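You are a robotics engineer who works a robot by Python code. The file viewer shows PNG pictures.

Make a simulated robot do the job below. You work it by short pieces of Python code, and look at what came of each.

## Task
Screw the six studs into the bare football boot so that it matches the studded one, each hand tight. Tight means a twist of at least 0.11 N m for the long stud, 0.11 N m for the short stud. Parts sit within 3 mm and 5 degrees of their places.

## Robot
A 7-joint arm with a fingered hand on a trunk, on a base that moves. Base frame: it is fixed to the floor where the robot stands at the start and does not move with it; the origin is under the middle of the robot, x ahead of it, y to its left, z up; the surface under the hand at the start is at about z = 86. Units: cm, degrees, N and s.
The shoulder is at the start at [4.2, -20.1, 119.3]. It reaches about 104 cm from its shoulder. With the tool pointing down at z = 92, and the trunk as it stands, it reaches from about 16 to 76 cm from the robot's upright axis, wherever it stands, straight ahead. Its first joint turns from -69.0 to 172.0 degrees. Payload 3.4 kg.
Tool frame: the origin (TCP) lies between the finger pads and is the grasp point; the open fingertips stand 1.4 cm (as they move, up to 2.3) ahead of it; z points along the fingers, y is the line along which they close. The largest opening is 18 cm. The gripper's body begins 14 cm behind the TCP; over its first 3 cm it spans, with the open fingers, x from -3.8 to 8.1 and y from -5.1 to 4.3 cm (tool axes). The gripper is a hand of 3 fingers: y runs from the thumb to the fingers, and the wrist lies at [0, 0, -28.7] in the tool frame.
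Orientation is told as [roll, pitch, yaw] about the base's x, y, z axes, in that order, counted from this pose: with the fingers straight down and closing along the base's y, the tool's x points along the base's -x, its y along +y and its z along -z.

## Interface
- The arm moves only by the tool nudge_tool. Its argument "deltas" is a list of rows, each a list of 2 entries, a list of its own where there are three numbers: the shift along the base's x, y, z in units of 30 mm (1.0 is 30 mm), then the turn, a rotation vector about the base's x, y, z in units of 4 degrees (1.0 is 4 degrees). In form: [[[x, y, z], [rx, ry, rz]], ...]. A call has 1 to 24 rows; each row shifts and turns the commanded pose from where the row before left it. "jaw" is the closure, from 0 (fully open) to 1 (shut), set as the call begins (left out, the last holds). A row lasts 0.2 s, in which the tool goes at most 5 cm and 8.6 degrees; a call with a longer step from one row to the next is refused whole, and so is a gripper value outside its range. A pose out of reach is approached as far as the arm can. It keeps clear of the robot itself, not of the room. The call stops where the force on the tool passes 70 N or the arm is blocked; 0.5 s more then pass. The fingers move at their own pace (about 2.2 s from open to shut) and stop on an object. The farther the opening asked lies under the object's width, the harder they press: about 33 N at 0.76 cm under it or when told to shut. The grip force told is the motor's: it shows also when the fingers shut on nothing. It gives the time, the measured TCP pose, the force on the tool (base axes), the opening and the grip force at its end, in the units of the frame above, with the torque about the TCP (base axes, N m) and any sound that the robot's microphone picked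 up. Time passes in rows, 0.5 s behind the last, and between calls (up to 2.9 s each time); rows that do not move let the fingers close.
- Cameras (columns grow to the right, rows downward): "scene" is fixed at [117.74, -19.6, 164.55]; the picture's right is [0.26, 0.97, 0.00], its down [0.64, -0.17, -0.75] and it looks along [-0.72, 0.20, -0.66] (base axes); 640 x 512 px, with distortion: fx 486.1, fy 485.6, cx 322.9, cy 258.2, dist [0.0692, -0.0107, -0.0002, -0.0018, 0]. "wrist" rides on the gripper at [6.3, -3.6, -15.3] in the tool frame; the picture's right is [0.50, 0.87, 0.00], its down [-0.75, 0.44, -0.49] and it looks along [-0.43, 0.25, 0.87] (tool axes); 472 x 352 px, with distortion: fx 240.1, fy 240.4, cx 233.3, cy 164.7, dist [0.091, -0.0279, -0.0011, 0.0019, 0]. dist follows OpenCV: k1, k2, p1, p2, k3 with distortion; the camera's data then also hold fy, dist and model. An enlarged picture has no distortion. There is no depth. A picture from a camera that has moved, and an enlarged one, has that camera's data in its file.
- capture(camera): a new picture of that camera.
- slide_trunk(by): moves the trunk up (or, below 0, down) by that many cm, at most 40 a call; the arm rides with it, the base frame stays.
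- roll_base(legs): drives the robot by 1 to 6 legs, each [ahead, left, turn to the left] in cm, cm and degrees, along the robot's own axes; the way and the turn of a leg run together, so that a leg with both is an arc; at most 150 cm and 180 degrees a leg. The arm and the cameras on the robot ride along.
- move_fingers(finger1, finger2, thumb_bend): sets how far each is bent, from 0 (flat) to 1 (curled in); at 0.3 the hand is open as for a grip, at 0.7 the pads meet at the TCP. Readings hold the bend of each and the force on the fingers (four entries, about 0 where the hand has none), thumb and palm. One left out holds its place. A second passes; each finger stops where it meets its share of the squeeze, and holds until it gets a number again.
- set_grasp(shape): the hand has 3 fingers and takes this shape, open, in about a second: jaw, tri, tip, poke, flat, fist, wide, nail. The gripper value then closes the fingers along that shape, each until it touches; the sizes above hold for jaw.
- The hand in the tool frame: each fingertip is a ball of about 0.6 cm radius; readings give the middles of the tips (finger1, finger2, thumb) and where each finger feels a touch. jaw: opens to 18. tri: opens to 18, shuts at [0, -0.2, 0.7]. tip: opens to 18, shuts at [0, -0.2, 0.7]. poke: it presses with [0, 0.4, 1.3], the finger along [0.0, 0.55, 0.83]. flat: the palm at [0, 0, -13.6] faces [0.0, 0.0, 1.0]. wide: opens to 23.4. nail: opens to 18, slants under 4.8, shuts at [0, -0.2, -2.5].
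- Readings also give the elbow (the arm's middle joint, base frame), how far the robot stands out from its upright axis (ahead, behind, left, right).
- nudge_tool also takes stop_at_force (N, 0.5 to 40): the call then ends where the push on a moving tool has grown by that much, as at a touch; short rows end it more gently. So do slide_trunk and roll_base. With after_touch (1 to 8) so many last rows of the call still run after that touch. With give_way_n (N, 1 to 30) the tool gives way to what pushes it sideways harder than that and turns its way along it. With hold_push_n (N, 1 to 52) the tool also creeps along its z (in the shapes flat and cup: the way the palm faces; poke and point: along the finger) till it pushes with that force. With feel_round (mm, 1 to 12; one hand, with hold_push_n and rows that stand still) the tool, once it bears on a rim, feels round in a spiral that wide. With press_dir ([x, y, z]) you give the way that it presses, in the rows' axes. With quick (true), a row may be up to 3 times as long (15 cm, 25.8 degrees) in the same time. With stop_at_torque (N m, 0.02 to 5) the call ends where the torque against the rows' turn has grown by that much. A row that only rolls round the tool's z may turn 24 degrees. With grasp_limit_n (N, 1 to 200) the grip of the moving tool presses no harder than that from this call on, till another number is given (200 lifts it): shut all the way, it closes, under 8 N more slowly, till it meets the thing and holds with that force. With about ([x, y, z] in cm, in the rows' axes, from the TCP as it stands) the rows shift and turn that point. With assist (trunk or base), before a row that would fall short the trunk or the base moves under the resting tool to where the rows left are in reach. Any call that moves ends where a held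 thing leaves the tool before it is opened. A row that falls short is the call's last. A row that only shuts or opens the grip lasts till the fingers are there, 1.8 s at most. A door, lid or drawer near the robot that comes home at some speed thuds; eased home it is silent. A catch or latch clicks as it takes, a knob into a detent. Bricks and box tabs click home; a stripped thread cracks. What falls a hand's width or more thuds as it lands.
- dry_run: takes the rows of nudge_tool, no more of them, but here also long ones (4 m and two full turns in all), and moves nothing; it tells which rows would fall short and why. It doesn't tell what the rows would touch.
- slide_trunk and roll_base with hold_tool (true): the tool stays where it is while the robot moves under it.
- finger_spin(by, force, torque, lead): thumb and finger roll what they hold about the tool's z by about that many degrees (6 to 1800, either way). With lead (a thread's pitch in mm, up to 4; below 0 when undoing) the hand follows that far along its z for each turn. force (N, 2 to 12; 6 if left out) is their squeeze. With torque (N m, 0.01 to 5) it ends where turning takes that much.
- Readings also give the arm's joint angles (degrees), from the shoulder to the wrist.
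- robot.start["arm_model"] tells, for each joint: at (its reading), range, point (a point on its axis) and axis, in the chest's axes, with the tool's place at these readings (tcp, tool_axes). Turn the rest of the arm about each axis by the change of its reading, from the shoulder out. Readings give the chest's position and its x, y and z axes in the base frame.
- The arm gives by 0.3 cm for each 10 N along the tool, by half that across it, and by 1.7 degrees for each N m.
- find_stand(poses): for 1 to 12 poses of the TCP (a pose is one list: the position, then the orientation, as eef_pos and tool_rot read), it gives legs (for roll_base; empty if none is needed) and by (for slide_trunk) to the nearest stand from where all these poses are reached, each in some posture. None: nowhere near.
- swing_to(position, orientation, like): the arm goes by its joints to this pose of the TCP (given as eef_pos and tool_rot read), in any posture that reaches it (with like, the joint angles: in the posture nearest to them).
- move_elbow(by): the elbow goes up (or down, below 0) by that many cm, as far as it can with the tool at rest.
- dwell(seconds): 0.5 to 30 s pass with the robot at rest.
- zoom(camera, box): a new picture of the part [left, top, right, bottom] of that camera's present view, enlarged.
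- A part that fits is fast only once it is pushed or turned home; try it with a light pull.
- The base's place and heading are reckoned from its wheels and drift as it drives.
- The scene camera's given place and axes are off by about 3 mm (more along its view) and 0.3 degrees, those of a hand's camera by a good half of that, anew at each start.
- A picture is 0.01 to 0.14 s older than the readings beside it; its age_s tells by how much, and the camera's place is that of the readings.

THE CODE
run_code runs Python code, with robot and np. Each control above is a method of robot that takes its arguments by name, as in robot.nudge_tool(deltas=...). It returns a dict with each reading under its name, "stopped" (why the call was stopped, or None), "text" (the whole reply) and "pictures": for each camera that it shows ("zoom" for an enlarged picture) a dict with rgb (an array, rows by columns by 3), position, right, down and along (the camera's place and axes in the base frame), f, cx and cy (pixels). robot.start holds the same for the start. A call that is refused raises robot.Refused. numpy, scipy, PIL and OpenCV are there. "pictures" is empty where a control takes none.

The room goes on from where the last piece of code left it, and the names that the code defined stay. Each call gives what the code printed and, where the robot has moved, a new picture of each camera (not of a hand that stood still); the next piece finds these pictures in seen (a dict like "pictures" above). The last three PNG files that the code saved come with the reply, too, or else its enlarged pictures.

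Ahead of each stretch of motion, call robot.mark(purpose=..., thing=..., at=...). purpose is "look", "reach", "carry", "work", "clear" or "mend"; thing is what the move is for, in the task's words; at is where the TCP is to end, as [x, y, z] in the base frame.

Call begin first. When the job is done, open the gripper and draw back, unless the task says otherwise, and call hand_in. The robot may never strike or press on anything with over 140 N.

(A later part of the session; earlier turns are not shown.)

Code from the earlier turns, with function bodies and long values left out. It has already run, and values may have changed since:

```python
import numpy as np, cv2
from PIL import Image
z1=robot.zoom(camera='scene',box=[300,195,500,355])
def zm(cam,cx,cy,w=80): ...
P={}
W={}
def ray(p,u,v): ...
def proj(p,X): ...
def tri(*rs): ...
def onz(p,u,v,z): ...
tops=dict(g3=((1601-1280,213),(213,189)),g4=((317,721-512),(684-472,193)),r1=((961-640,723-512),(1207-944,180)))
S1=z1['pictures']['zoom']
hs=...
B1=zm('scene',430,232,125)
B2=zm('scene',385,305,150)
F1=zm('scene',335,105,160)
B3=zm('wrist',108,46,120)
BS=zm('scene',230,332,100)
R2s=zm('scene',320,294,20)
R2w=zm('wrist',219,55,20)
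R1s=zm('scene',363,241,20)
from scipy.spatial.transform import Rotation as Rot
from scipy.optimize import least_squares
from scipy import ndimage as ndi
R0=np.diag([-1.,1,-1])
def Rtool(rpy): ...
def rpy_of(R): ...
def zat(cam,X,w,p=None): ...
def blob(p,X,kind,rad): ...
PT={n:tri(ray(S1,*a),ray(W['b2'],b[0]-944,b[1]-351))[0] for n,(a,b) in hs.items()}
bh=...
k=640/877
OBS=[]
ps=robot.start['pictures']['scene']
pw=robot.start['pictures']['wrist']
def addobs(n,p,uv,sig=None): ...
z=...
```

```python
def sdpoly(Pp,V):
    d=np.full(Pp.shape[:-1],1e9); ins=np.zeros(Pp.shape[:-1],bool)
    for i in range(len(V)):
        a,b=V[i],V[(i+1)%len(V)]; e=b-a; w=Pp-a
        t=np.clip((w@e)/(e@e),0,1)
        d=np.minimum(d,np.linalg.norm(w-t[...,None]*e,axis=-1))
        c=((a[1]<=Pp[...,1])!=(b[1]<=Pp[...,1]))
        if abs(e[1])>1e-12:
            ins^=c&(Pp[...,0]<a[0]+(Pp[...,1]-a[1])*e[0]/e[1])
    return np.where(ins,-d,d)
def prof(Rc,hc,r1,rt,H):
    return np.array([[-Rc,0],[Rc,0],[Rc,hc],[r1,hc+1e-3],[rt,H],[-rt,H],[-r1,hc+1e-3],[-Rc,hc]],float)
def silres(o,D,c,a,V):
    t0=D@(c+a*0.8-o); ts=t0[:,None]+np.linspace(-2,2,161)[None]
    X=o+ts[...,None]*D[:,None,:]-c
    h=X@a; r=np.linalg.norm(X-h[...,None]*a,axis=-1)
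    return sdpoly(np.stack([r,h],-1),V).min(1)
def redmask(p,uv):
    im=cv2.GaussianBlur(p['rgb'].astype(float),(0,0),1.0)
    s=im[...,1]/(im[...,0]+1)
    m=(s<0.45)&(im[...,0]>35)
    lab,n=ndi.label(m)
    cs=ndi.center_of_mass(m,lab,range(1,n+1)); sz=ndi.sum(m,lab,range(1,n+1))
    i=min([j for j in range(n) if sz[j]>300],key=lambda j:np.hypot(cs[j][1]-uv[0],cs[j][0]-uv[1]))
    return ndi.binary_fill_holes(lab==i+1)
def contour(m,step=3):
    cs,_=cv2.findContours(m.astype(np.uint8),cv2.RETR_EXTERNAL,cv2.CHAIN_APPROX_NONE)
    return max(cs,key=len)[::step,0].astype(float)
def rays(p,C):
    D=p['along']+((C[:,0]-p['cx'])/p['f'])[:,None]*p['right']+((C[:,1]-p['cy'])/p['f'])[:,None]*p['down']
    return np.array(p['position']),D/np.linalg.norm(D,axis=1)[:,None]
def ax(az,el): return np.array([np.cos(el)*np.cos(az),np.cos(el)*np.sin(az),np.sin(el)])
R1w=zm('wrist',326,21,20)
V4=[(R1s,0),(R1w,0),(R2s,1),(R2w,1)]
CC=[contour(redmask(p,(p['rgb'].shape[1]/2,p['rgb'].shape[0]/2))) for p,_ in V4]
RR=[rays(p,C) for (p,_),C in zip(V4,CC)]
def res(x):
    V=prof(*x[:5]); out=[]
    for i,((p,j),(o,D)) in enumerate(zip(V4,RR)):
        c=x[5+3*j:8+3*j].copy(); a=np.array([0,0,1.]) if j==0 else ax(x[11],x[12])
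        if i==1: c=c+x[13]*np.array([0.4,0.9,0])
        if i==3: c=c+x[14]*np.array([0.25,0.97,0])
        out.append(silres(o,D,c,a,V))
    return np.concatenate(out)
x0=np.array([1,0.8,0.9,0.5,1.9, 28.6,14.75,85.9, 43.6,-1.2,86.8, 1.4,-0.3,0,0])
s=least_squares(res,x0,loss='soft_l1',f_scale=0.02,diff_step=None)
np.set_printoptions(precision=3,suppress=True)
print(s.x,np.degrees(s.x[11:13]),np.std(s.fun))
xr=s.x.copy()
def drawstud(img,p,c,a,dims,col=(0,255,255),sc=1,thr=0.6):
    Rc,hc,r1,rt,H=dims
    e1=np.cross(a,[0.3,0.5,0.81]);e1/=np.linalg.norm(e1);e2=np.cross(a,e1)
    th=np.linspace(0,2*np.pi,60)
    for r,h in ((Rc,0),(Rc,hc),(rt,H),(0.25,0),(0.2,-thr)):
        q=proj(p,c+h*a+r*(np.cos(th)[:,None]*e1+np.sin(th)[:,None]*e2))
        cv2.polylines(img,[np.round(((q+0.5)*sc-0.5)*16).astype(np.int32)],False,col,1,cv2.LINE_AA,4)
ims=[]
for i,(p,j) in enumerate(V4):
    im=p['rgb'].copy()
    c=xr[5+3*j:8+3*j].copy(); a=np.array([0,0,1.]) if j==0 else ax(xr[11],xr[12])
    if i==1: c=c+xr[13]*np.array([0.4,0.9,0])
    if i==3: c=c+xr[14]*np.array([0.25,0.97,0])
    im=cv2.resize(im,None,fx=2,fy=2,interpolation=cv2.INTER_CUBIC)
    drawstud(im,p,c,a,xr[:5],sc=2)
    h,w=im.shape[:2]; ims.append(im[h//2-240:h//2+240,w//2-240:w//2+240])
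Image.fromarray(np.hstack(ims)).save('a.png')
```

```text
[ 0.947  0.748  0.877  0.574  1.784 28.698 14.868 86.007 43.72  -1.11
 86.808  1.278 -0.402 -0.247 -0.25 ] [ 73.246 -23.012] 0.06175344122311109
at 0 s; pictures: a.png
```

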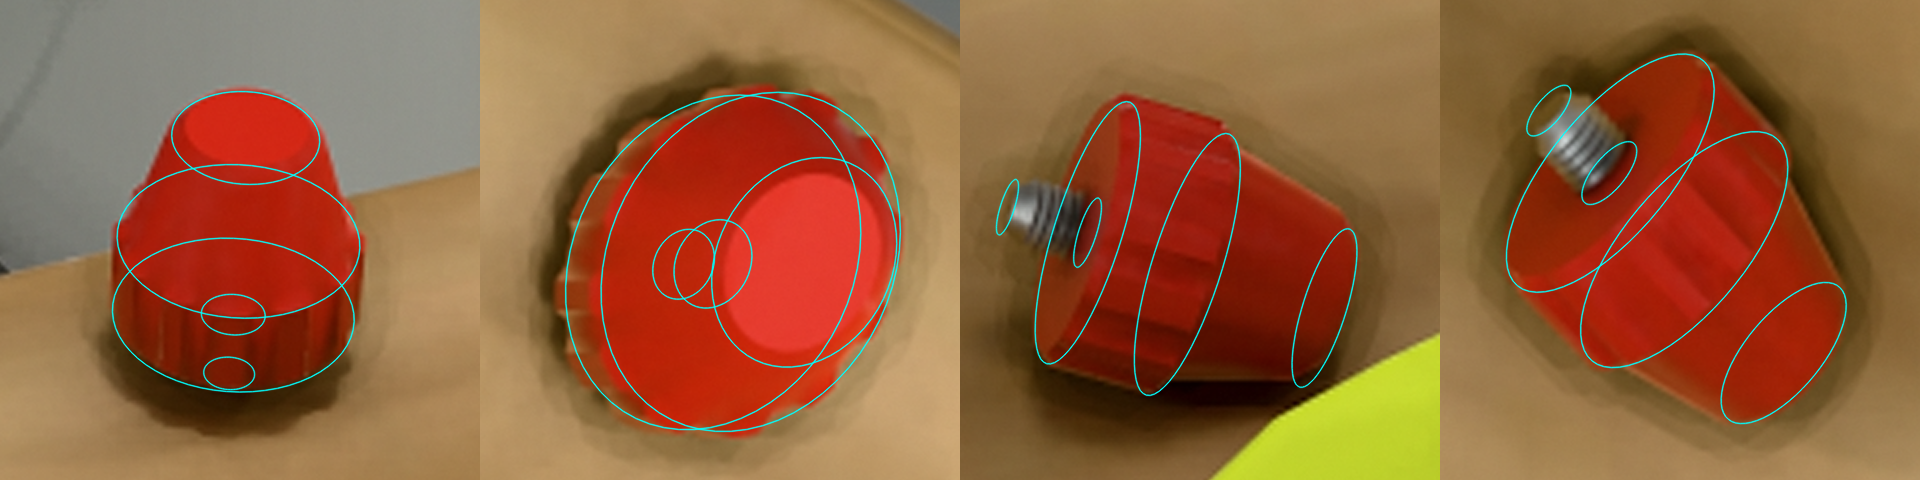

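```python
# add stud top observations
for n,(a,b) in tops.items():
    P[n]['cam']='scene';W[n]['cam']='wrist'
    addobs(n,P[n],a,0.0002);addobs(n,W[n],b,0.0007)
    PT[n]=tri(ray(P[n],*a),ray(W[n],*b))[0]
for n,a in (('g1',(316,222)),('g2',(948-640,223))):
    P[n]['cam']='scene';addobs(n,P[n],a,0.0002);PT[n]=onz(P[n],*a,87.55)
CAL=dict(scene=np.zeros(6),wrist=np.zeros(6))
def corr(cam,o,R,c=None):
    c=CAL[cam] if c is None else c
    return o+R@c[3:], R@Rot.from_rotvec(c[:3]).as_matrix()
def cp(p,cam=None):
    cam=cam or p['cam']; q=dict(p)
    o,R=corr(cam,np.array(p['position']),np.stack([p['right'],p['down'],p['along']],1))
    q.update(position=o,right=R[:,0],down=R[:,1],along=R[:,2],cam=cam); return q
EXTRA=[]
def BA(verbose=True):
    names=sorted({o['n'] for o in OBS}); ix={n:i for i,n in enumerate(names)}
    def f(x):
        c=dict(scene=x[:6],wrist=x[6:12]); X=x[12:].reshape(-1,3); r=[]
        for ob in OBS:
            o,R=corr(ob['cam'],ob['o'],ob['R'],c[ob['cam']]); q=R.T@(X[ix[ob['n']]]-o)
            sg=np.hypot(ob['sig'],(0.015/q[2]) if ob['cam']=='wrist' else 0)
            r+=list((q[:2]/q[2]-ob['xy'])/sg)
        r+=list(x[:3]/np.radians(0.3))+list(x[3:6]/[0.3,0.3,0.5])+list(x[6:9]/np.radians(0.18))+list(x[9:12]/[0.18,0.18,0.3])
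        for grp in (['h1','h2','f1','f2','f3','f4'],['b2','b3','b4','b5','b6','b1'],['g1','g2','g3','g4']):
            z=np.array([X[ix[n],2] for n in grp if n in ix]); r+=list((z-z.mean())/0.015)
        for e in EXTRA: r+=list(np.atleast_1d(e({n:X[ix[n]] for n in names})))
        return np.array(r)
    x0=np.concatenate([CAL['scene'],CAL['wrist']]+[PT[n] for n in names])
    s=least_squares(f,x0,loss='soft_l1',f_scale=2)
    CAL['scene']=s.x[:6];CAL['wrist']=s.x[6:12]
    C=np.linalg.inv(s.jac.T@s.jac); sd=np.sqrt(np.diag(C))[12:].reshape(-1,3)
    for n in names:
        PT[n]=s.x[12:].reshape(-1,3)[ix[n]]
        if verbose: print(n,PT[n],sd[ix[n]])
    print('cal',np.degrees(s.x[:3]),s.x[3:6],np.degrees(s.x[6:9]),s.x[9:12],'rms',np.sqrt(np.mean(s.fun**2)),'max',np.abs(s.fun).max())
    return s
BA()
cur=robot.start
def rows_to(p0,R0_,p1,R1,n=1):
    d=(np.array(p1)-p0)/3/n; w=np.degrees(Rot.from_matrix(R1@R0_.T).as_rotvec())/4/n
    return [[list(map(float,d)),list(map(float,w))]]*n
p0=np.array(cur['eef_pos']);Rc_=Rtool(cur['tool_rot'])
for yaw in (0,120):
  for n in ('r1','g1','g2','g3','g4','h1','f3','f4'):
    t=PT[n]+[0,0,1.0]
    r=robot.dry_run(deltas=rows_to(p0,Rc_,t,Rtool([0,0,yaw]),6))
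    print(yaw,n,r['text'][:400])
print(r.keys())
```

```text
b2 [ 46.583 -21.331  87.99 ] [0.229 0.224 0.42 ]
b3 [ 46.64  -16.148  87.991] [0.228 0.209 0.419]
b4 [ 51.724 -26.571  87.99 ] [0.226 0.241 0.419]
b5 [ 51.778 -21.387  87.99 ] [0.224 0.222 0.419]
b6 [ 51.828 -16.204  87.991] [0.223 0.207 0.419]
f1 [ 44.017  24.63  103.098] [0.226 0.252 0.33 ]
f2 [ 49.392  24.286 103.099] [0.22  0.25  0.328]
f3 [ 44.442  29.806 103.098] [0.231 0.276 0.33 ]
f4 [ 48.921  29.517 103.099] [0.225 0.274 0.329]
g1 [ 32.337 -36.22   87.799] [0.317 0.293 0.42 ]
g2 [ 36.162 -24.47   87.799] [0.295 0.241 0.42 ]
g3 [ 65.826 -16.523  87.799] [0.242 0.206 0.419]
g4 [ 76.889 -19.748  87.798] [0.268 0.218 0.42 ]
h1 [ 44.219  13.618 103.097] [0.218 0.21  0.329]
h2 [ 48.     13.379 103.097] [0.213 0.208 0.328]
r1 [28.757 14.347 88.393] [0.282 0.24  0.457]
cal [ 0.101 -0.177 -0.186] [-0.037 -0.021 -0.032] [ 0.039 -0.142  0.004] [0.008 0.005 0.036] rms 0.1580438386254817 max 0.7914920812581182
0 r1 every row is in reach
fingertips at the last pose, as now bent (base frame): [[20.5, 19.3, 88.6], [37.1, 19.3, 88.5], [28.8, 4.9, 88.6]]
0 g1 every row is in reach
fingertips at the last pose, as now bent (base frame): [[24.1, -31.3, 88.0], [40.7, -31.3, 87.9], [32.4, -45.7, 88.0]]
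0 g2 every row is in reach
fingertips at the last pose, as now bent (base frame): [[28.0, -19.6, 88.0], [44.6, -19.6, 87.9], [36.3, -34.0, 88.0]]
0 g3 every row is in reach
fingertips at the last pose, as now bent (base frame): [[57.6, -11.6, 88.0], [74.2, -11.6, 87.9], [65.9, -26.0, 88.0]]
0 g4 every row is in reach
fingertips at the last pose, as now bent (base frame): [[68.7, -14.8, 88.0], [85.3, -14.8, 87.9], [77.0, -29.2, 88.0]]
0 h1 every row is in reach
fingertips at the last pose, as now bent (base frame): [[36.0, 18.5, 103.3], [52.6, 18.5, 103.2], [44.3, 4.1, 103.3]]
0 f3 every row is in reach
fingertips at the last pose, as now bent (base frame): [[36.3, 34.7, 103.3], [52.9, 34.7, 103.2], [44.6, 20.3, 103.3]]
0 f4 every row is in reach
fingertips at the last pose, as now bent (base frame): [[40.7, 34.4, 103.3], [57.3, 34.4, 103.2], [49.0, 20.0, 103.3]]
120 r1 every row is in reach
fingertips at the last pose, as now bent (base frame): [[28.8, 4.9, 88.6], [20.5, 19.2, 88.5], [37.2, 19.3, 88.6]]
120 g1 every row is in reach
fingertips at the last pose, as now bent (base frame): [[32.4, -45.7, 88.0], [24.1, -31.3, 87.9], [40.8, -31.3, 88.0]]
120 g2 every row is in reach
fingertips at the last pose, as now bent (base frame): [[36.3, -34.0, 88.0], [28.0, -19.6, 87.9], [44.6, -19.6, 88.0]]
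120 g3 every row is in reach
fingertips at the last pose, as now bent (base frame): [[65.9, -26.0, 88.0], [57.6, -11.6, 87.9], [74.2, -11.6, 88.0]]
120 g4 every row is in reach
fingertips at the last pose, as now bent (base frame): [[77.0, -29.2, 88.0], [68.7, -14.8, 87.9], [85.3, -14.8, 88.0]]
120 h1 every row is in reach
fingertips at the last pose, as now bent (base frame): [[44.3, 4.1, 103.3], [36.0, 18.5, 103.2], [52.6, 18.5, 103.3]]
120 f3 every row is in reach
fingertips at the last pose, as now bent (base frame): [[44.6, 20.3, 103.3], [36.3, 34.7, 103.2], [52.9, 34.7, 103.3]]
120 f4 every row is in reach
fingertips at the last pose, as now bent (base frame): [[49.0, 20.0, 103.3], [40.7, 34.4, 103.2], [57.3, 34.4, 103.3]]
dict_keys(['stopped', 'text', 'every row is in reach', 'fingertips at the last pose, as now bent (base frame)', 'pictures'])
at 0 s; pictures: scene, wrist
```

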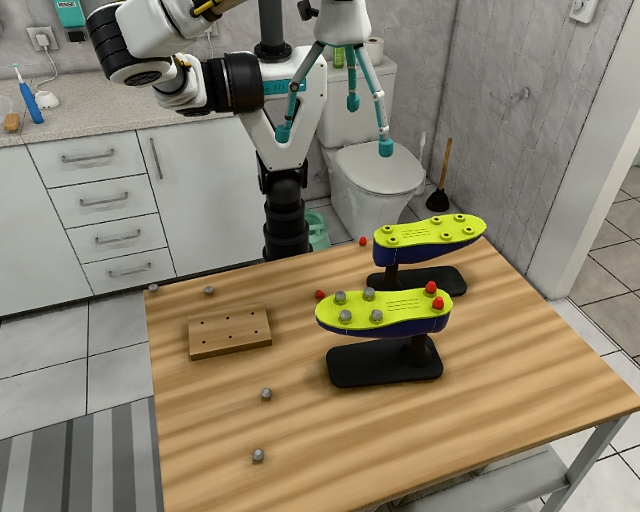

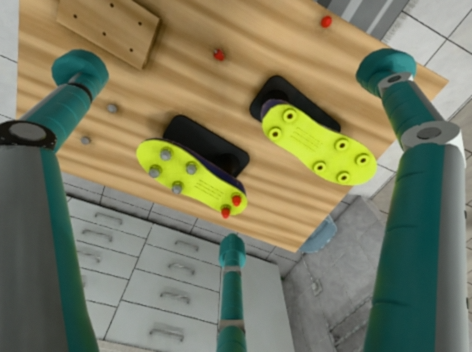

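```python
from scipy.spatial.transform import Slerp
from scipy.interpolate import PchipInterpolator, CubicSpline
LOG=[]
def upd(r,show=True):
    global cur
    cur=r; LOG.append({k:v for k,v in r.items() if k not in('pictures',)})
    if show:
        print('t',r['clock'],'pos',r['eef_pos'],'rot',r['tool_rot'],'F',r['wrist_force'],'T',r['wrist_torque'],'open',r['opening'],'grip',r['gripper_force'],'stop',r['stopped'])
        print('   tips',r['fingertips'],'ff',r['finger forces'],'j',r['joint angles'])
    return r
def pos(): return np.array(cur['eef_pos'],float)
def ori(): return Rtool(cur['tool_rot'])
def bez(ctrl,t):
    c=[np.array(p,float) for p in ctrl]
    while len(c)>1: c=[(1-t)*a+t*b for a,b in zip(c[:-1],c[1:])]
    return c[0]
def path_rows(ctrl,R1=None,vmax=4.0,wmax=7.5,nmin=3,R0_=None,rspan=(0,1)):
    """Bezier from the present pose through ctrl; eased; returns rows and the points"""
    ctrl=[pos()]+[np.array(c,float) for c in ctrl]
    Ra=ori() if R0_ is None else R0_; R1=Ra if R1 is None else R1
    ts=np.linspace(0,1,200); Q=np.array([bez(ctrl,t) for t in ts])
    L=np.r_[0,np.cumsum(np.linalg.norm(np.diff(Q,axis=0),axis=1))]+ts*1e-6
    rv=Rot.from_matrix(R1@Ra.T).as_rotvec()
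    for n in range(nmin,200):
        e=min(3,n/2); k=np.arange(n)+0.5
        v=np.minimum(1,np.minimum(k,n-k)/e); s=np.r_[0,np.cumsum(v)]/v.sum()
        pts=np.stack([np.interp(s*L[-1],L,Q[:,i]) for i in range(3)],1)
        sr=np.clip((s-rspan[0])/(rspan[1]-rspan[0]),0,1)
        d=np.diff(pts,axis=0); w=np.degrees(np.diff(sr)[:,None]*rv)
        if np.linalg.norm(d,axis=1).max()<=vmax and np.linalg.norm(w,axis=1).max()<=wmax: break
    return [[list(map(float,a/3)),list(map(float,b/4))] for a,b in zip(d,w)],pts
def run(rows,show=True,**kw):
    for i in range(0,len(rows),24):
        r=upd(robot.nudge_tool(deltas=rows[i:i+24],**kw),show)
        if r['stopped']: break
    return r
def J(op): return float(1-op/18.0)
RD=Rtool([0,0,120])
tgt=np.array([PT['r1'][0],PT['r1'][1],93.0])
robot.mark(purpose='reach',thing='long stud (red, upright)',at=list(map(float,tgt)))
upd(robot.set_grasp(shape='tip'))
rows,pts=path_rows([[tgt[0]+2,tgt[1]-2,118],tgt+[0,0,14],tgt],RD,wmax=8)
print(len(rows)); print(robot.dry_run(deltas=rows)['text'])
r=run(rows,jaw=J(3.3))
print(r['text'])
```

```text
t 0.9 pos [44.02, 2.81, 126.66] rot [0.0, -0.2, 0.0] F [0.0, 0.1, -0.3] T [0.0, 0.0, -0.01] open 17.99 grip 0.1 stop None
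   tips [[8.3, 4.78, 0.68], [-8.33, 4.8, 0.65], [0.01, -9.6, 0.73]] ff [0.1, 0.0, 0.1, 0.0, 0.1, 0.0] j [124.4, 15.9, -79.7, 74.6, -64.2, 114.3, 157.1]
19
every row is in reach
fingertips at the last pose, as now bent (base frame): [[28.9, 4.9, 92.2], [20.6, 19.3, 92.1], [37.2, 19.3, 92.2]]
t 5.9 pos [28.72, 14.49, 92.93] rot [-0.1, 0.2, 119.9] F [0.9, 0.2, -0.5] T [0.02, 0.02, 0.01] open 3.14 grip 0.1 stop None
   tips [[2.01, 1.11, 0.75], [-2.06, 1.07, 0.78], [0.0, -2.3, 0.73]] ff [0.1, 0.0, 0.1, 0.1, 0.0, 0.1] j [105.3, 2.3, -96.9, 107.9, -80.8, 80.7, 74.3]
clock: 5.9
eef_pos: [28.72, 14.49, 92.93]
tool_rot: [-0.1, 0.2, 119.9]
wrist_force: [0.9, 0.2, -0.5]
wrist_torque: [0.02, 0.02, 0.01]
opening: 3.14
gripper_force: 0.1
shape: tip
bend: [0.63, 0.63, 0.63]
finger forces: [0.1, 0.0, 0.1, 0.1, 0.0, 0.1]
fingertips: [[2.01, 1.11, 0.75], [-2.06, 1.07, 0.78], [0.0, -2.3, 0.73]]
joint angles: [105.3, 2.3, -96.9, 107.9, -80.8, 80.7, 74.3]
elbow: [42.06, -18.37, 126.57]
joints allow a turn about the tool's z of: [160.0, -250.0]
trunk travel left (down, up): [-30.0, 24.2]
robot x, y, heading: [-0.32, -0.09, -0.4]
stands out: [47.7, 25.5, 23.7, 26.8]
chest position: [0.74, -0.14, 119.59]
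chest axes: [[0.9982, 0.0001, -0.0604], [0.0, 1.0, 0.0013], [0.0604, -0.0013, 0.9982]]
at 6 s; pictures: scene, wrist
```

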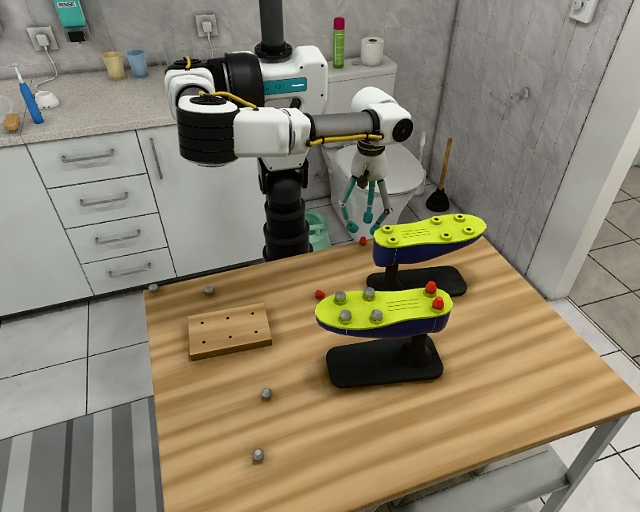

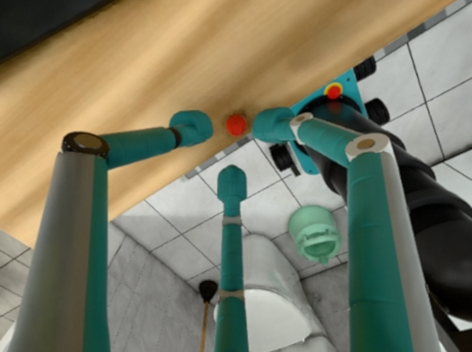

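```python
def cap(cam):
    p=robot.capture(camera=cam)['pictures'][cam]; p['cam']=cam; return p
def tipsW(): return pos()+np.array(cur['fingertips'])@ori().T
def circ(img,p,c,r,col=(255,255,0),sc=1):
    u,v=proj(p,c)[0]; dep=(np.array(c)-p['position'])@p['along']
    cv2.circle(img,(int(((u+.5)*sc-.5)*16),int(((v+.5)*sc-.5)*16)),int(r*p['f']/dep*sc*16),col,1,cv2.LINE_AA,4)
RED=np.array([0.97,0.75,0.88,0.55,1.8]); GREY=np.array([0.97,0.7,0.9,0.47,1.25])
up=np.array([0,0,1.])
def big(p,sc): return cv2.resize(p['rgb'],None,fx=sc,fy=sc,interpolation=cv2.INTER_CUBIC)
def side(*ims):
    h=max(i.shape[0] for i in ims)
    return np.hstack([np.pad(i,((0,h-i.shape[0]),(0,0),(0,0))) for i in ims])
def save(im,n='a.png'): Image.fromarray(im).save(n)
zs=zat('scene',pos()+[0,0,-1.5],80); zw=zat('wrist',pos()+[0,0,-1.5],170); zw2=zat('wrist',PT['r1']-[0,0,.6],50)
ims=[]
for z,sc in ((zs,1.5),(zw,2),(zw2,2)):
    q=cp(z); im=big(z,sc)
    for t in tipsW(): circ(im,q,t,0.6,sc=sc)
    drawstud(im,q,PT['r1']-[0,0,1.8],up,RED,sc=sc,thr=0.5); ims.append(im)
save(side(*ims[:2]));save(ims[2],'b.png')
```

```text
at 6 s; pictures: a.png, b.png
```

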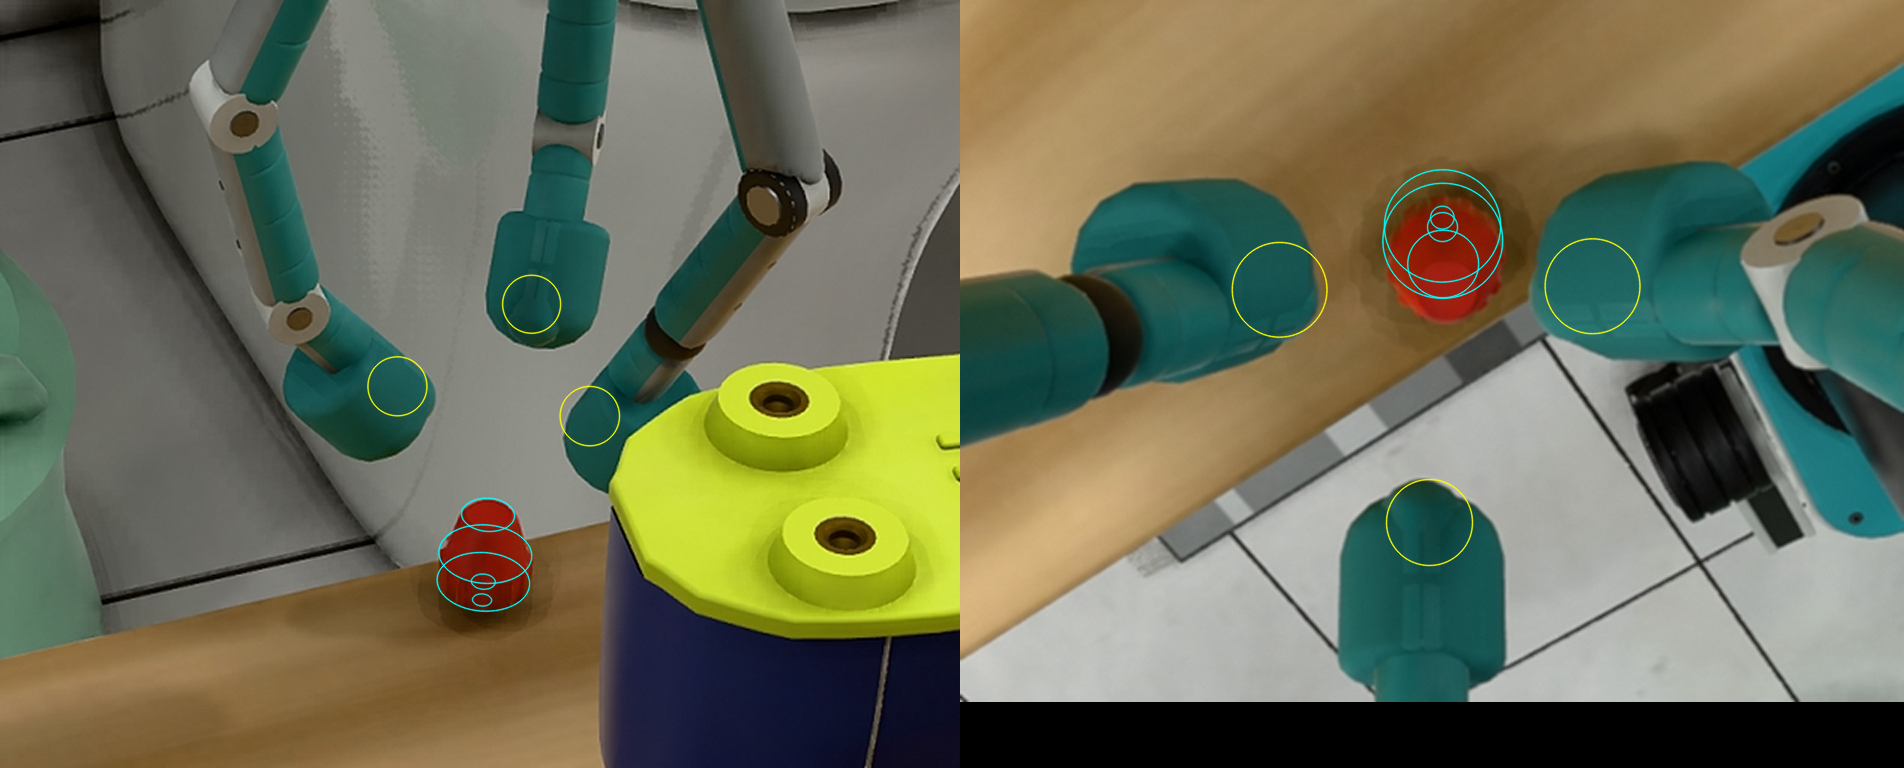

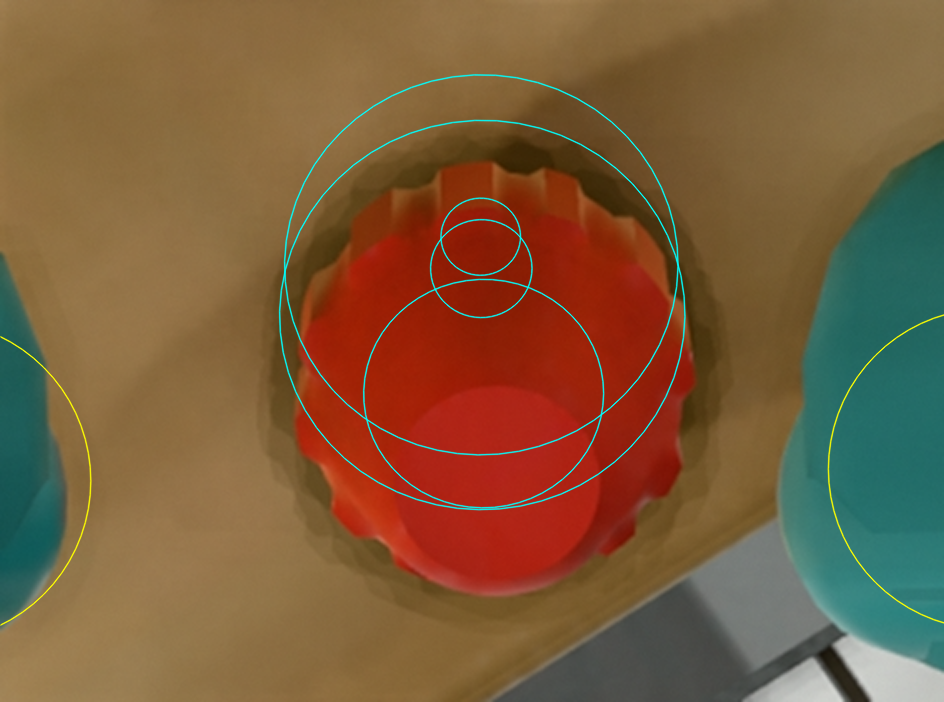

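```python
addobs('r1',zw2,((499+.5)/2-.5,(483+.5)/2-.5))
pw=cap('wrist');ps=cap('scene')
TW=tipsW()
ZT=[zat('wrist',t,40,pw) for t in TW]
ims=[]
for z,t in zip(ZT,TW):
    im=big(z,1.3); im=np.clip(im*1.4,0,255).astype(np.uint8); circ(im,z,t,0.6,sc=1.3); ims.append(im)
save(side(*ims))
ZS=[zat('scene',t,26,ps) for t in TW]
ims=[]
for z,t in zip(ZS,TW):
    im=np.clip(z['rgb']*1.8,0,255).astype(np.uint8); circ(im,z,t,0.6); ims.append(im)
save(side(*ims),'b.png')
print(pw['position'],ori().T@(pw['position']-pos()),ori().T@pw['right'],ori().T@pw['down'],ori().T@pw['along'])
p_=robot.start['pictures']['wrist'];R_=Rtool(robot.start['tool_rot'])
print(R_.T@(p_['position']-robot.start['eef_pos']),R_.T@p_['right'],R_.T@p_['down'],R_.T@p_['along'])
```

```text
[ 35.08  10.86 108.24] [  6.371  -3.731 -15.281] [ 0.5    0.866 -0.   ] [-0.755  0.435 -0.491] [-0.426  0.246  0.871]
[  6.243  -3.66  -15.271] [ 0.501  0.865 -0.002] [-0.754  0.436 -0.492] [-0.425  0.248  0.871]
at 6 s; pictures: a.png, b.png
```

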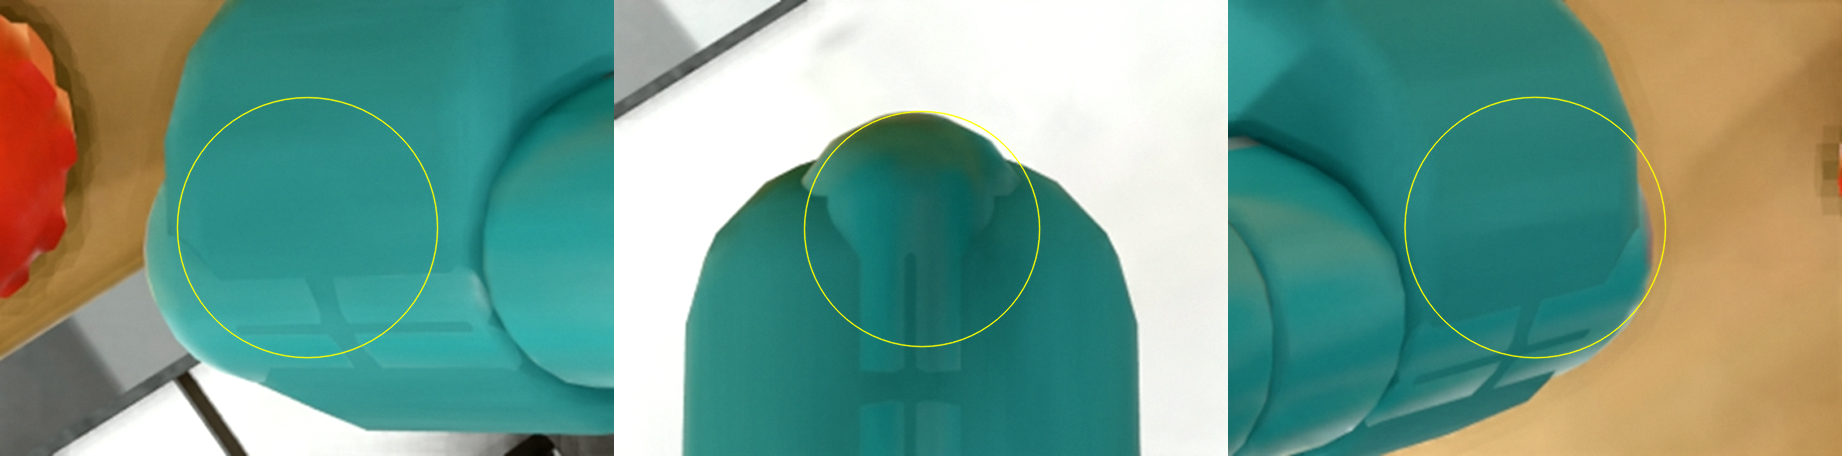

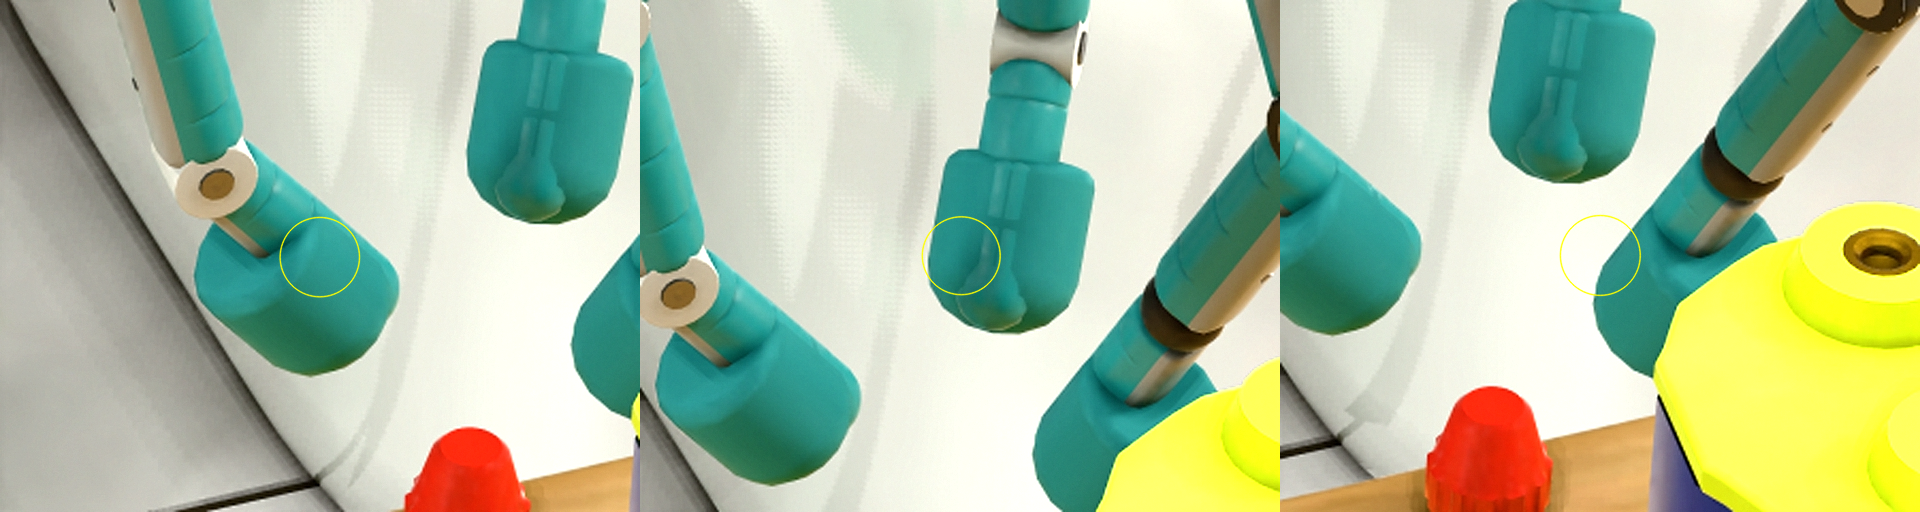

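```python
r=robot.capture(camera='wrist'); print(r['text']); print(r.keys())
print({k:v for k,v in r['pictures']['wrist'].items() if k!='rgb'})
print({k:v for k,v in cur['pictures']['wrist'].items() if k!='rgb'})
print({k:v for k,v in seen['wrist'].items() if k!='rgb'})
r=robot.dry_run(deltas=[[[0,0,0],[0,0,0]]]);print(r['text'])
print(TW)
```

```text
taken
dict_keys(['stopped', 'text', 'taken', 'pictures'])
{'position': array([ 35.08,  10.86, 108.24]), 'right': array([-0.502, -0.865,  0.   ]), 'down': array([-0.755,  0.438,  0.488]), 'along': array([-0.422,  0.245, -0.873]), 'f': 240.1, 'cx': 233.3, 'cy': 164.7, 'fy': 240.4, 'dist': array([ 0.091, -0.028, -0.001,  0.002,  0.   ]), 'model': 'radial', 'age_s': 0.023}
Traceback (most recent call last):
  File "code11", line 4, in <module>
    print({k:v for k,v in cur['pictures']['wrist'].items() if k!='rgb'})
                          ~~~~~~~~~~~~~~~^^^^^^^^^
KeyError: 'wrist'
at 6 s; pictures: none, as the robot has not moved
```

```python
print({k:v for k,v in seen['wrist'].items() if k!='rgb'})
r=robot.dry_run(deltas=[[[0,0,0],[0,0,0]]]);print(r['text'])
print(TW)
Rcam=np.stack([pw['right'],pw['down'],pw['along']],1)
np.set_printoptions(precision=4,suppress=True)
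a=np.radians(30);
print(Rcam, np.degrees(np.arcsin(0.4915)))
Rs=np.stack([p_['right'],p_['down'],p_['along']],1);print(Rs)
np.set_printoptions(precision=3,suppress=True)
```

```text
{'position': array([ 35.08,  10.86, 108.24]), 'right': array([-0.502, -0.865,  0.   ]), 'down': array([-0.755,  0.438,  0.488]), 'along': array([-0.422,  0.245, -0.873]), 'f': 240.1, 'cx': 233.3, 'cy': 164.7, 'fy': 240.4, 'dist': array([ 0.091, -0.028, -0.001,  0.002,  0.   ]), 'model': 'radial', 'age_s': 0.023}
every row is in reach
fingertips at the last pose, as now bent (base frame): [[28.9, 12.2, 92.2], [26.9, 15.7, 92.1], [30.9, 15.6, 92.1]]
[[28.762 12.193 92.185]
 [26.768 15.741 92.141]
 [30.716 15.635 92.204]]
[[-0.502  -0.7548 -0.4223]
 [-0.8649  0.4383  0.2447]
 [ 0.0003  0.4881 -0.8728]] 29.439219986216322
[[-0.5015  0.7528  0.4264]
 [ 0.8651  0.4356  0.2483]
 [ 0.0012  0.4935 -0.8698]]
at 6 s; pictures: scene, wrist
```

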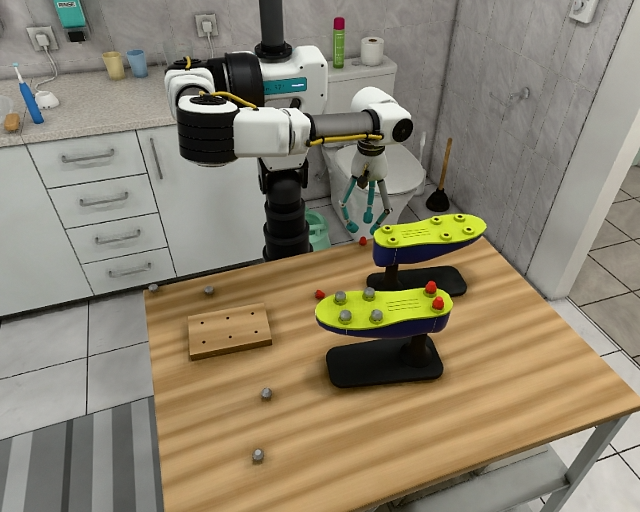

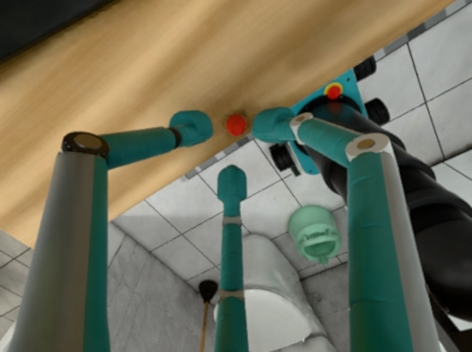

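```python
tl=np.radians(29.45); er=np.array([np.cos(np.radians(-30)),np.sin(np.radians(-30)),0]); ez=np.array([0,0,1.])
Rct=np.stack([np.array([0.5,np.sqrt(3)/2,0]),-er*np.cos(tl)-ez*np.sin(tl),-er*np.sin(tl)+ez*np.cos(tl)],1)
tct=np.array([6.27,-3.62,-15.28])
NOW={}
def sync():
    global pw,ps
    pw=cap('wrist');ps=cap('scene')
    Rcam=np.stack([pw['right'],pw['down'],pw['along']],1)
    R=Rot.from_matrix(Rcam@Rct.T).as_matrix(); NOW['R']=R; NOW['p']=pw['position']-R@tct; NOW['t']=cur['clock']
    return NOW['p'],rpy_of(R)
def pos(): return NOW['p'].copy() if NOW.get('t')==cur['clock'] else np.array(cur['eef_pos'],float)
def ori(): return NOW['R'].copy() if NOW.get('t')==cur['clock'] else Rtool(cur['tool_rot'])
print(sync()); TW=tipsW(); print(TW)
ims=[]
for z,t in zip(ZT,TW):
    im=big(z,1.3); im=np.clip(im*1.4,0,255).astype(np.uint8); circ(im,z,t,0.6,sc=1.3); circ(im,cp(z),t,0.6,(255,0,255),sc=1.3); ims.append(im)
save(side(*ims))
ims=[]
for z,t in zip(ZS,TW):
    im=np.clip(z['rgb']*1.8,0,255).astype(np.uint8); circ(im,z,t,0.6); circ(im,cp(z),t,0.6,(255,0,255)); ims.append(im)
save(side(*ims),'b.png')
```

```text
(array([28.87 , 14.458, 92.93 ]), array([ -0.101,   0.214, 119.869]))
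[[28.911 12.161 92.186]
 [26.919 15.71  92.141]
 [30.867 15.602 92.204]]
at 6 s; pictures: a.png, b.png
```

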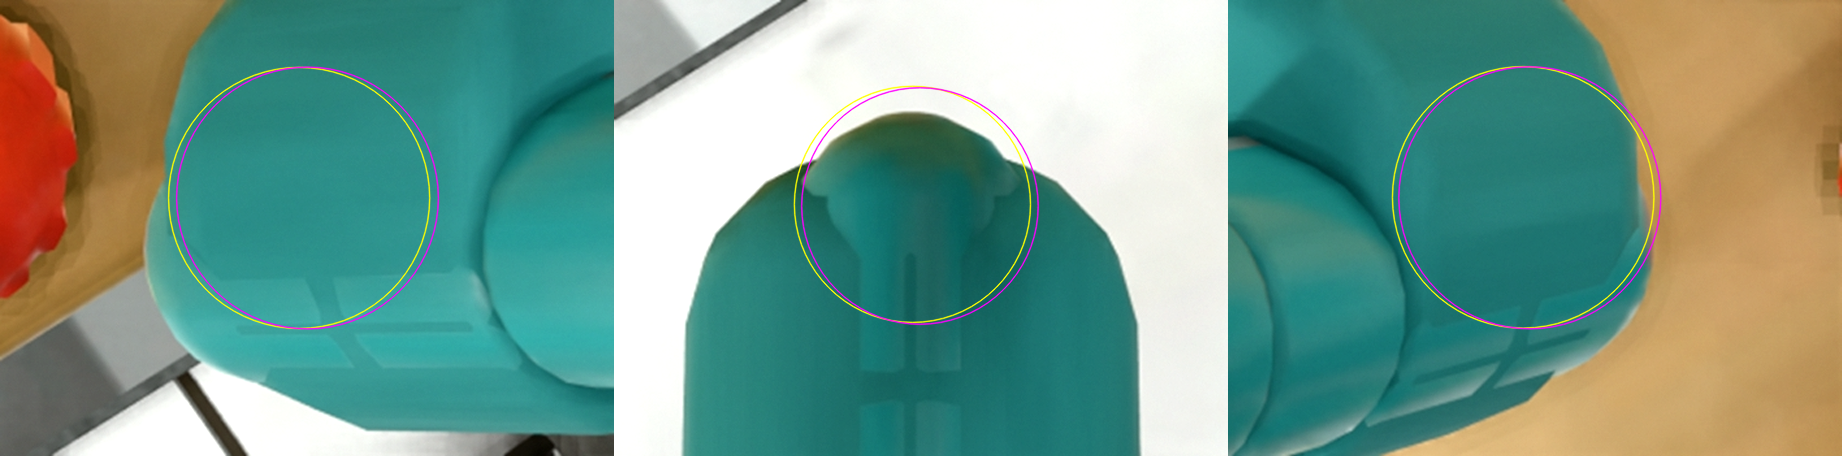

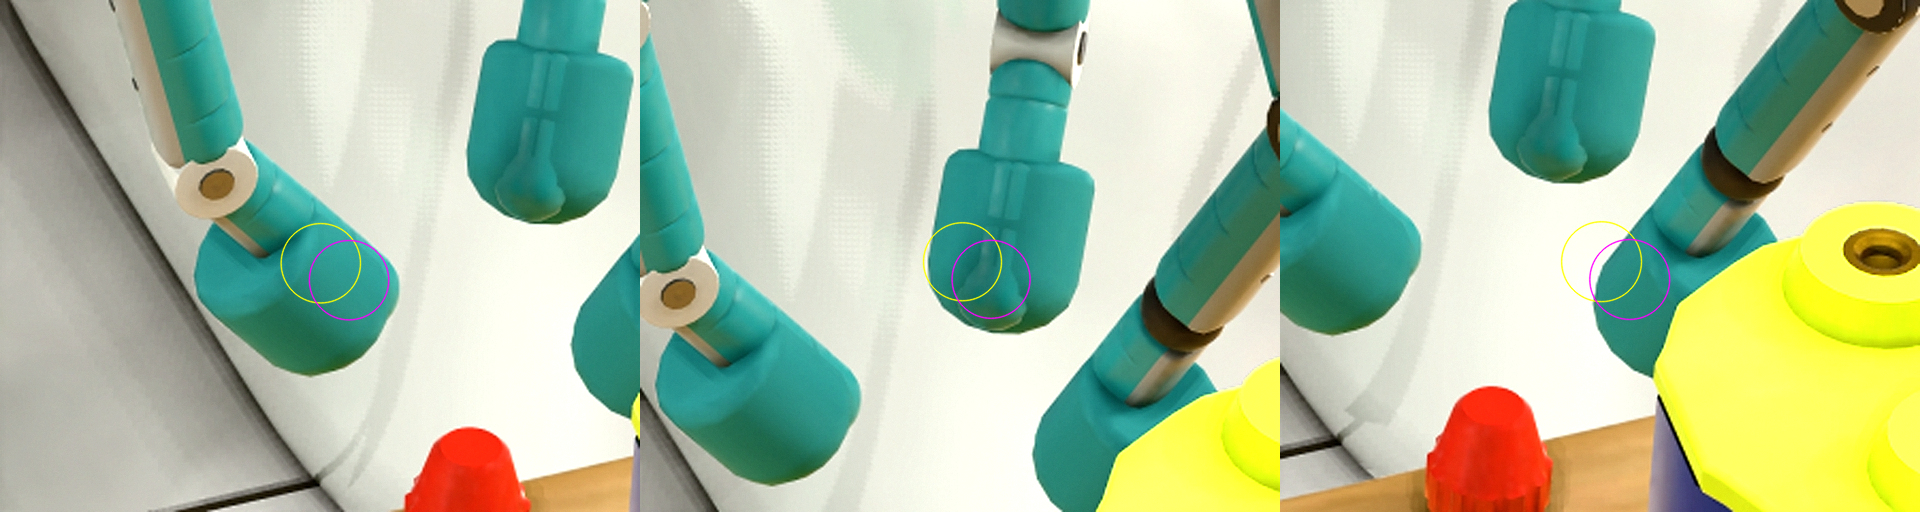

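```python
def us(u,v,sc): return ((u+.5)/sc-.5,(v+.5)/sc-.5)
for i,uv in enumerate([(285,248),(296,237),(286,243)]):
    n='t%d'%i; PT[n]=TW[i].copy(); addobs(n,ZT[i],us(*uv,1.3),0.002)
    EXTRA.append(lambda X,n=n,t=TW[i].copy():(X[n]-t)/0.025)
addobs('t1',ZS[1],(994-640,293),0.0005)
addobs('t0',ZS[0],(399-42,288),0.0008)
addobs('t2',ZS[2],(1594-1280+42,290),0.0008)
s=BA()
ims=[]
for z,sc in ((zs,1.5),(zw2,2)):
    q=cp(z); im=big(z,sc)
    for t in tipsW(): circ(im,q,t,0.62,sc=sc)
    drawstud(im,q,PT['r1']-[0,0,1.8],up,RED,sc=sc,thr=0.5); ims.append(im)
save(side(*ims))
```

```text
b2 [ 46.339 -21.379  88.001] [0.082 0.096 0.107]
b3 [ 46.396 -16.193  88.001] [0.072 0.083 0.106]
b4 [ 51.486 -26.622  87.999] [0.096 0.114 0.108]
b5 [ 51.541 -21.436  87.999] [0.086 0.101 0.107]
b6 [ 51.59  -16.251  88.001] [0.077 0.088 0.107]
f1 [ 43.777  24.616 103.118] [0.046 0.066 0.078]
f2 [ 49.16   24.268 103.117] [0.051 0.07  0.079]
f3 [ 44.203  29.796 103.118] [0.056 0.081 0.079]
f4 [ 48.689  29.505 103.118] [0.059 0.083 0.08 ]
g1 [ 32.05  -36.282  87.796] [0.16  0.136 0.121]
g2 [ 35.883 -24.522  87.796] [0.128 0.103 0.121]
g3 [ 65.599 -16.571  87.796] [0.112 0.106 0.12 ]
g4 [ 76.674 -19.799  87.795] [0.14  0.127 0.121]
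h1 [ 43.981  13.593 103.116] [0.032 0.042 0.077]
h2 [ 47.767  13.352 103.115] [0.036 0.045 0.078]
r1 [28.509 14.316 88.438] [0.047 0.033 0.101]
t0 [28.904 12.168 92.191] [0.023 0.022 0.025]
t1 [26.919 15.697 92.135] [0.023 0.023 0.024]
t2 [30.867 15.606 92.206] [0.022 0.022 0.024]
cal [ 0.173 -0.177 -0.178] [-0.134 -0.055  0.051] [ 0.034 -0.121  0.016] [ 0.077 -0.176 -0.126] rms 0.23372721299760613 max 0.9770490176987853
at 6 s; pictures: a.png
```

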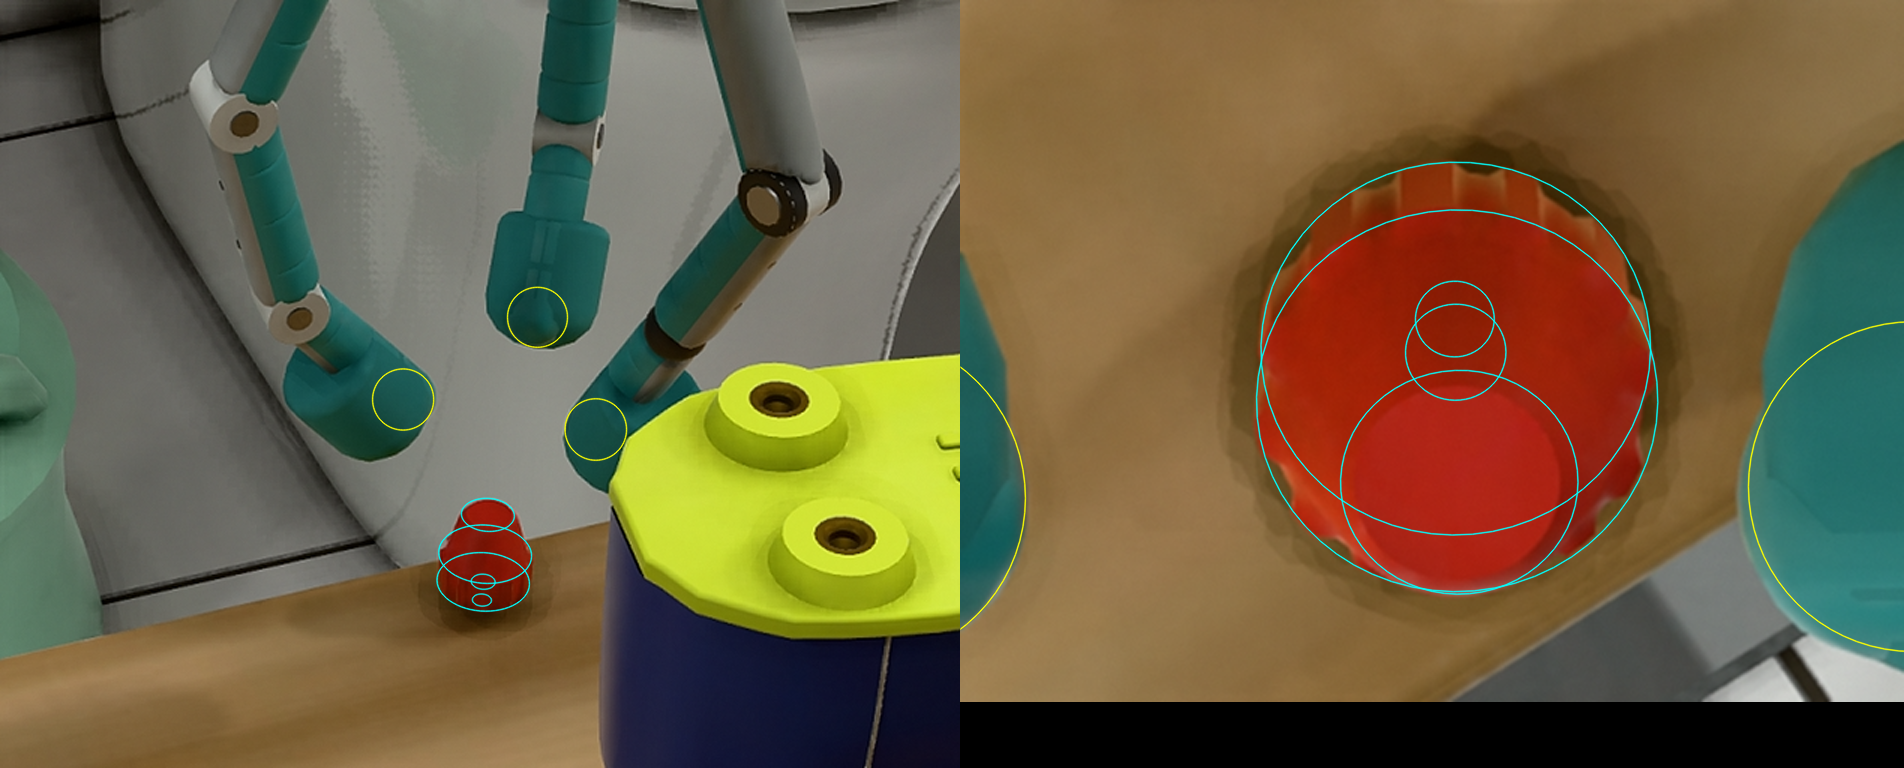

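```python
tgt=np.array([PT['r1'][0],PT['r1'][1],87.9])
robot.mark(purpose='reach',thing='long stud (red, upright)',at=list(map(float,tgt)))
rows,pts=path_rows([tgt+[0,0,3],tgt],RD,vmax=1.2)
r=run(rows,stop_at_force=4)
print(sync(),tgt)
def view(c,dims,a=up,ws=60,ww=130,n='a.png',extra=None):
    zs=zat('scene',c+a*0.7,ws,ps); zw=zat('wrist',c+a*0.7,ww,pw); ims=[]
    for z,sc in ((zs,1.37),(zw,2)):
        q=cp(z); im=big(z,sc)
        for t in tipsW(): circ(im,q,t,0.62,sc=sc)
        if dims is not None: drawstud(im,q,c,a,dims,sc=sc,thr=0.5)
        if extra is not None:
            for e in extra: circ(im,q,e,0.05,(255,0,255),sc=sc)
        ims.append(im)
    save(side(*ims),n); return zs,zw
zs,zw=view(PT['r1']-[0,0,1.8],RED)
```

```text
t 8.8 pos [28.53, 14.24, 87.89] rot [0.1, 0.0, 119.8] F [-0.4, 0.0, -0.5] T [0.01, 0.0, -0.01] open 3.14 grip 0.0 stop None
   tips [[2.01, 1.11, 0.75], [-2.06, 1.07, 0.78], [0.0, -2.3, 0.73]] ff [0.1, 0.1, 0.0, 0.0, 0.1, 0.0] j [101.3, 1.7, -101.2, 108.2, -85.7, 77.2, 75.4]
(array([28.558, 14.283, 87.824]), array([  0.151,  -0.038, 119.872])) [28.509 14.316 87.9  ]
at 9 s; pictures: scene, wrist, a.png
```

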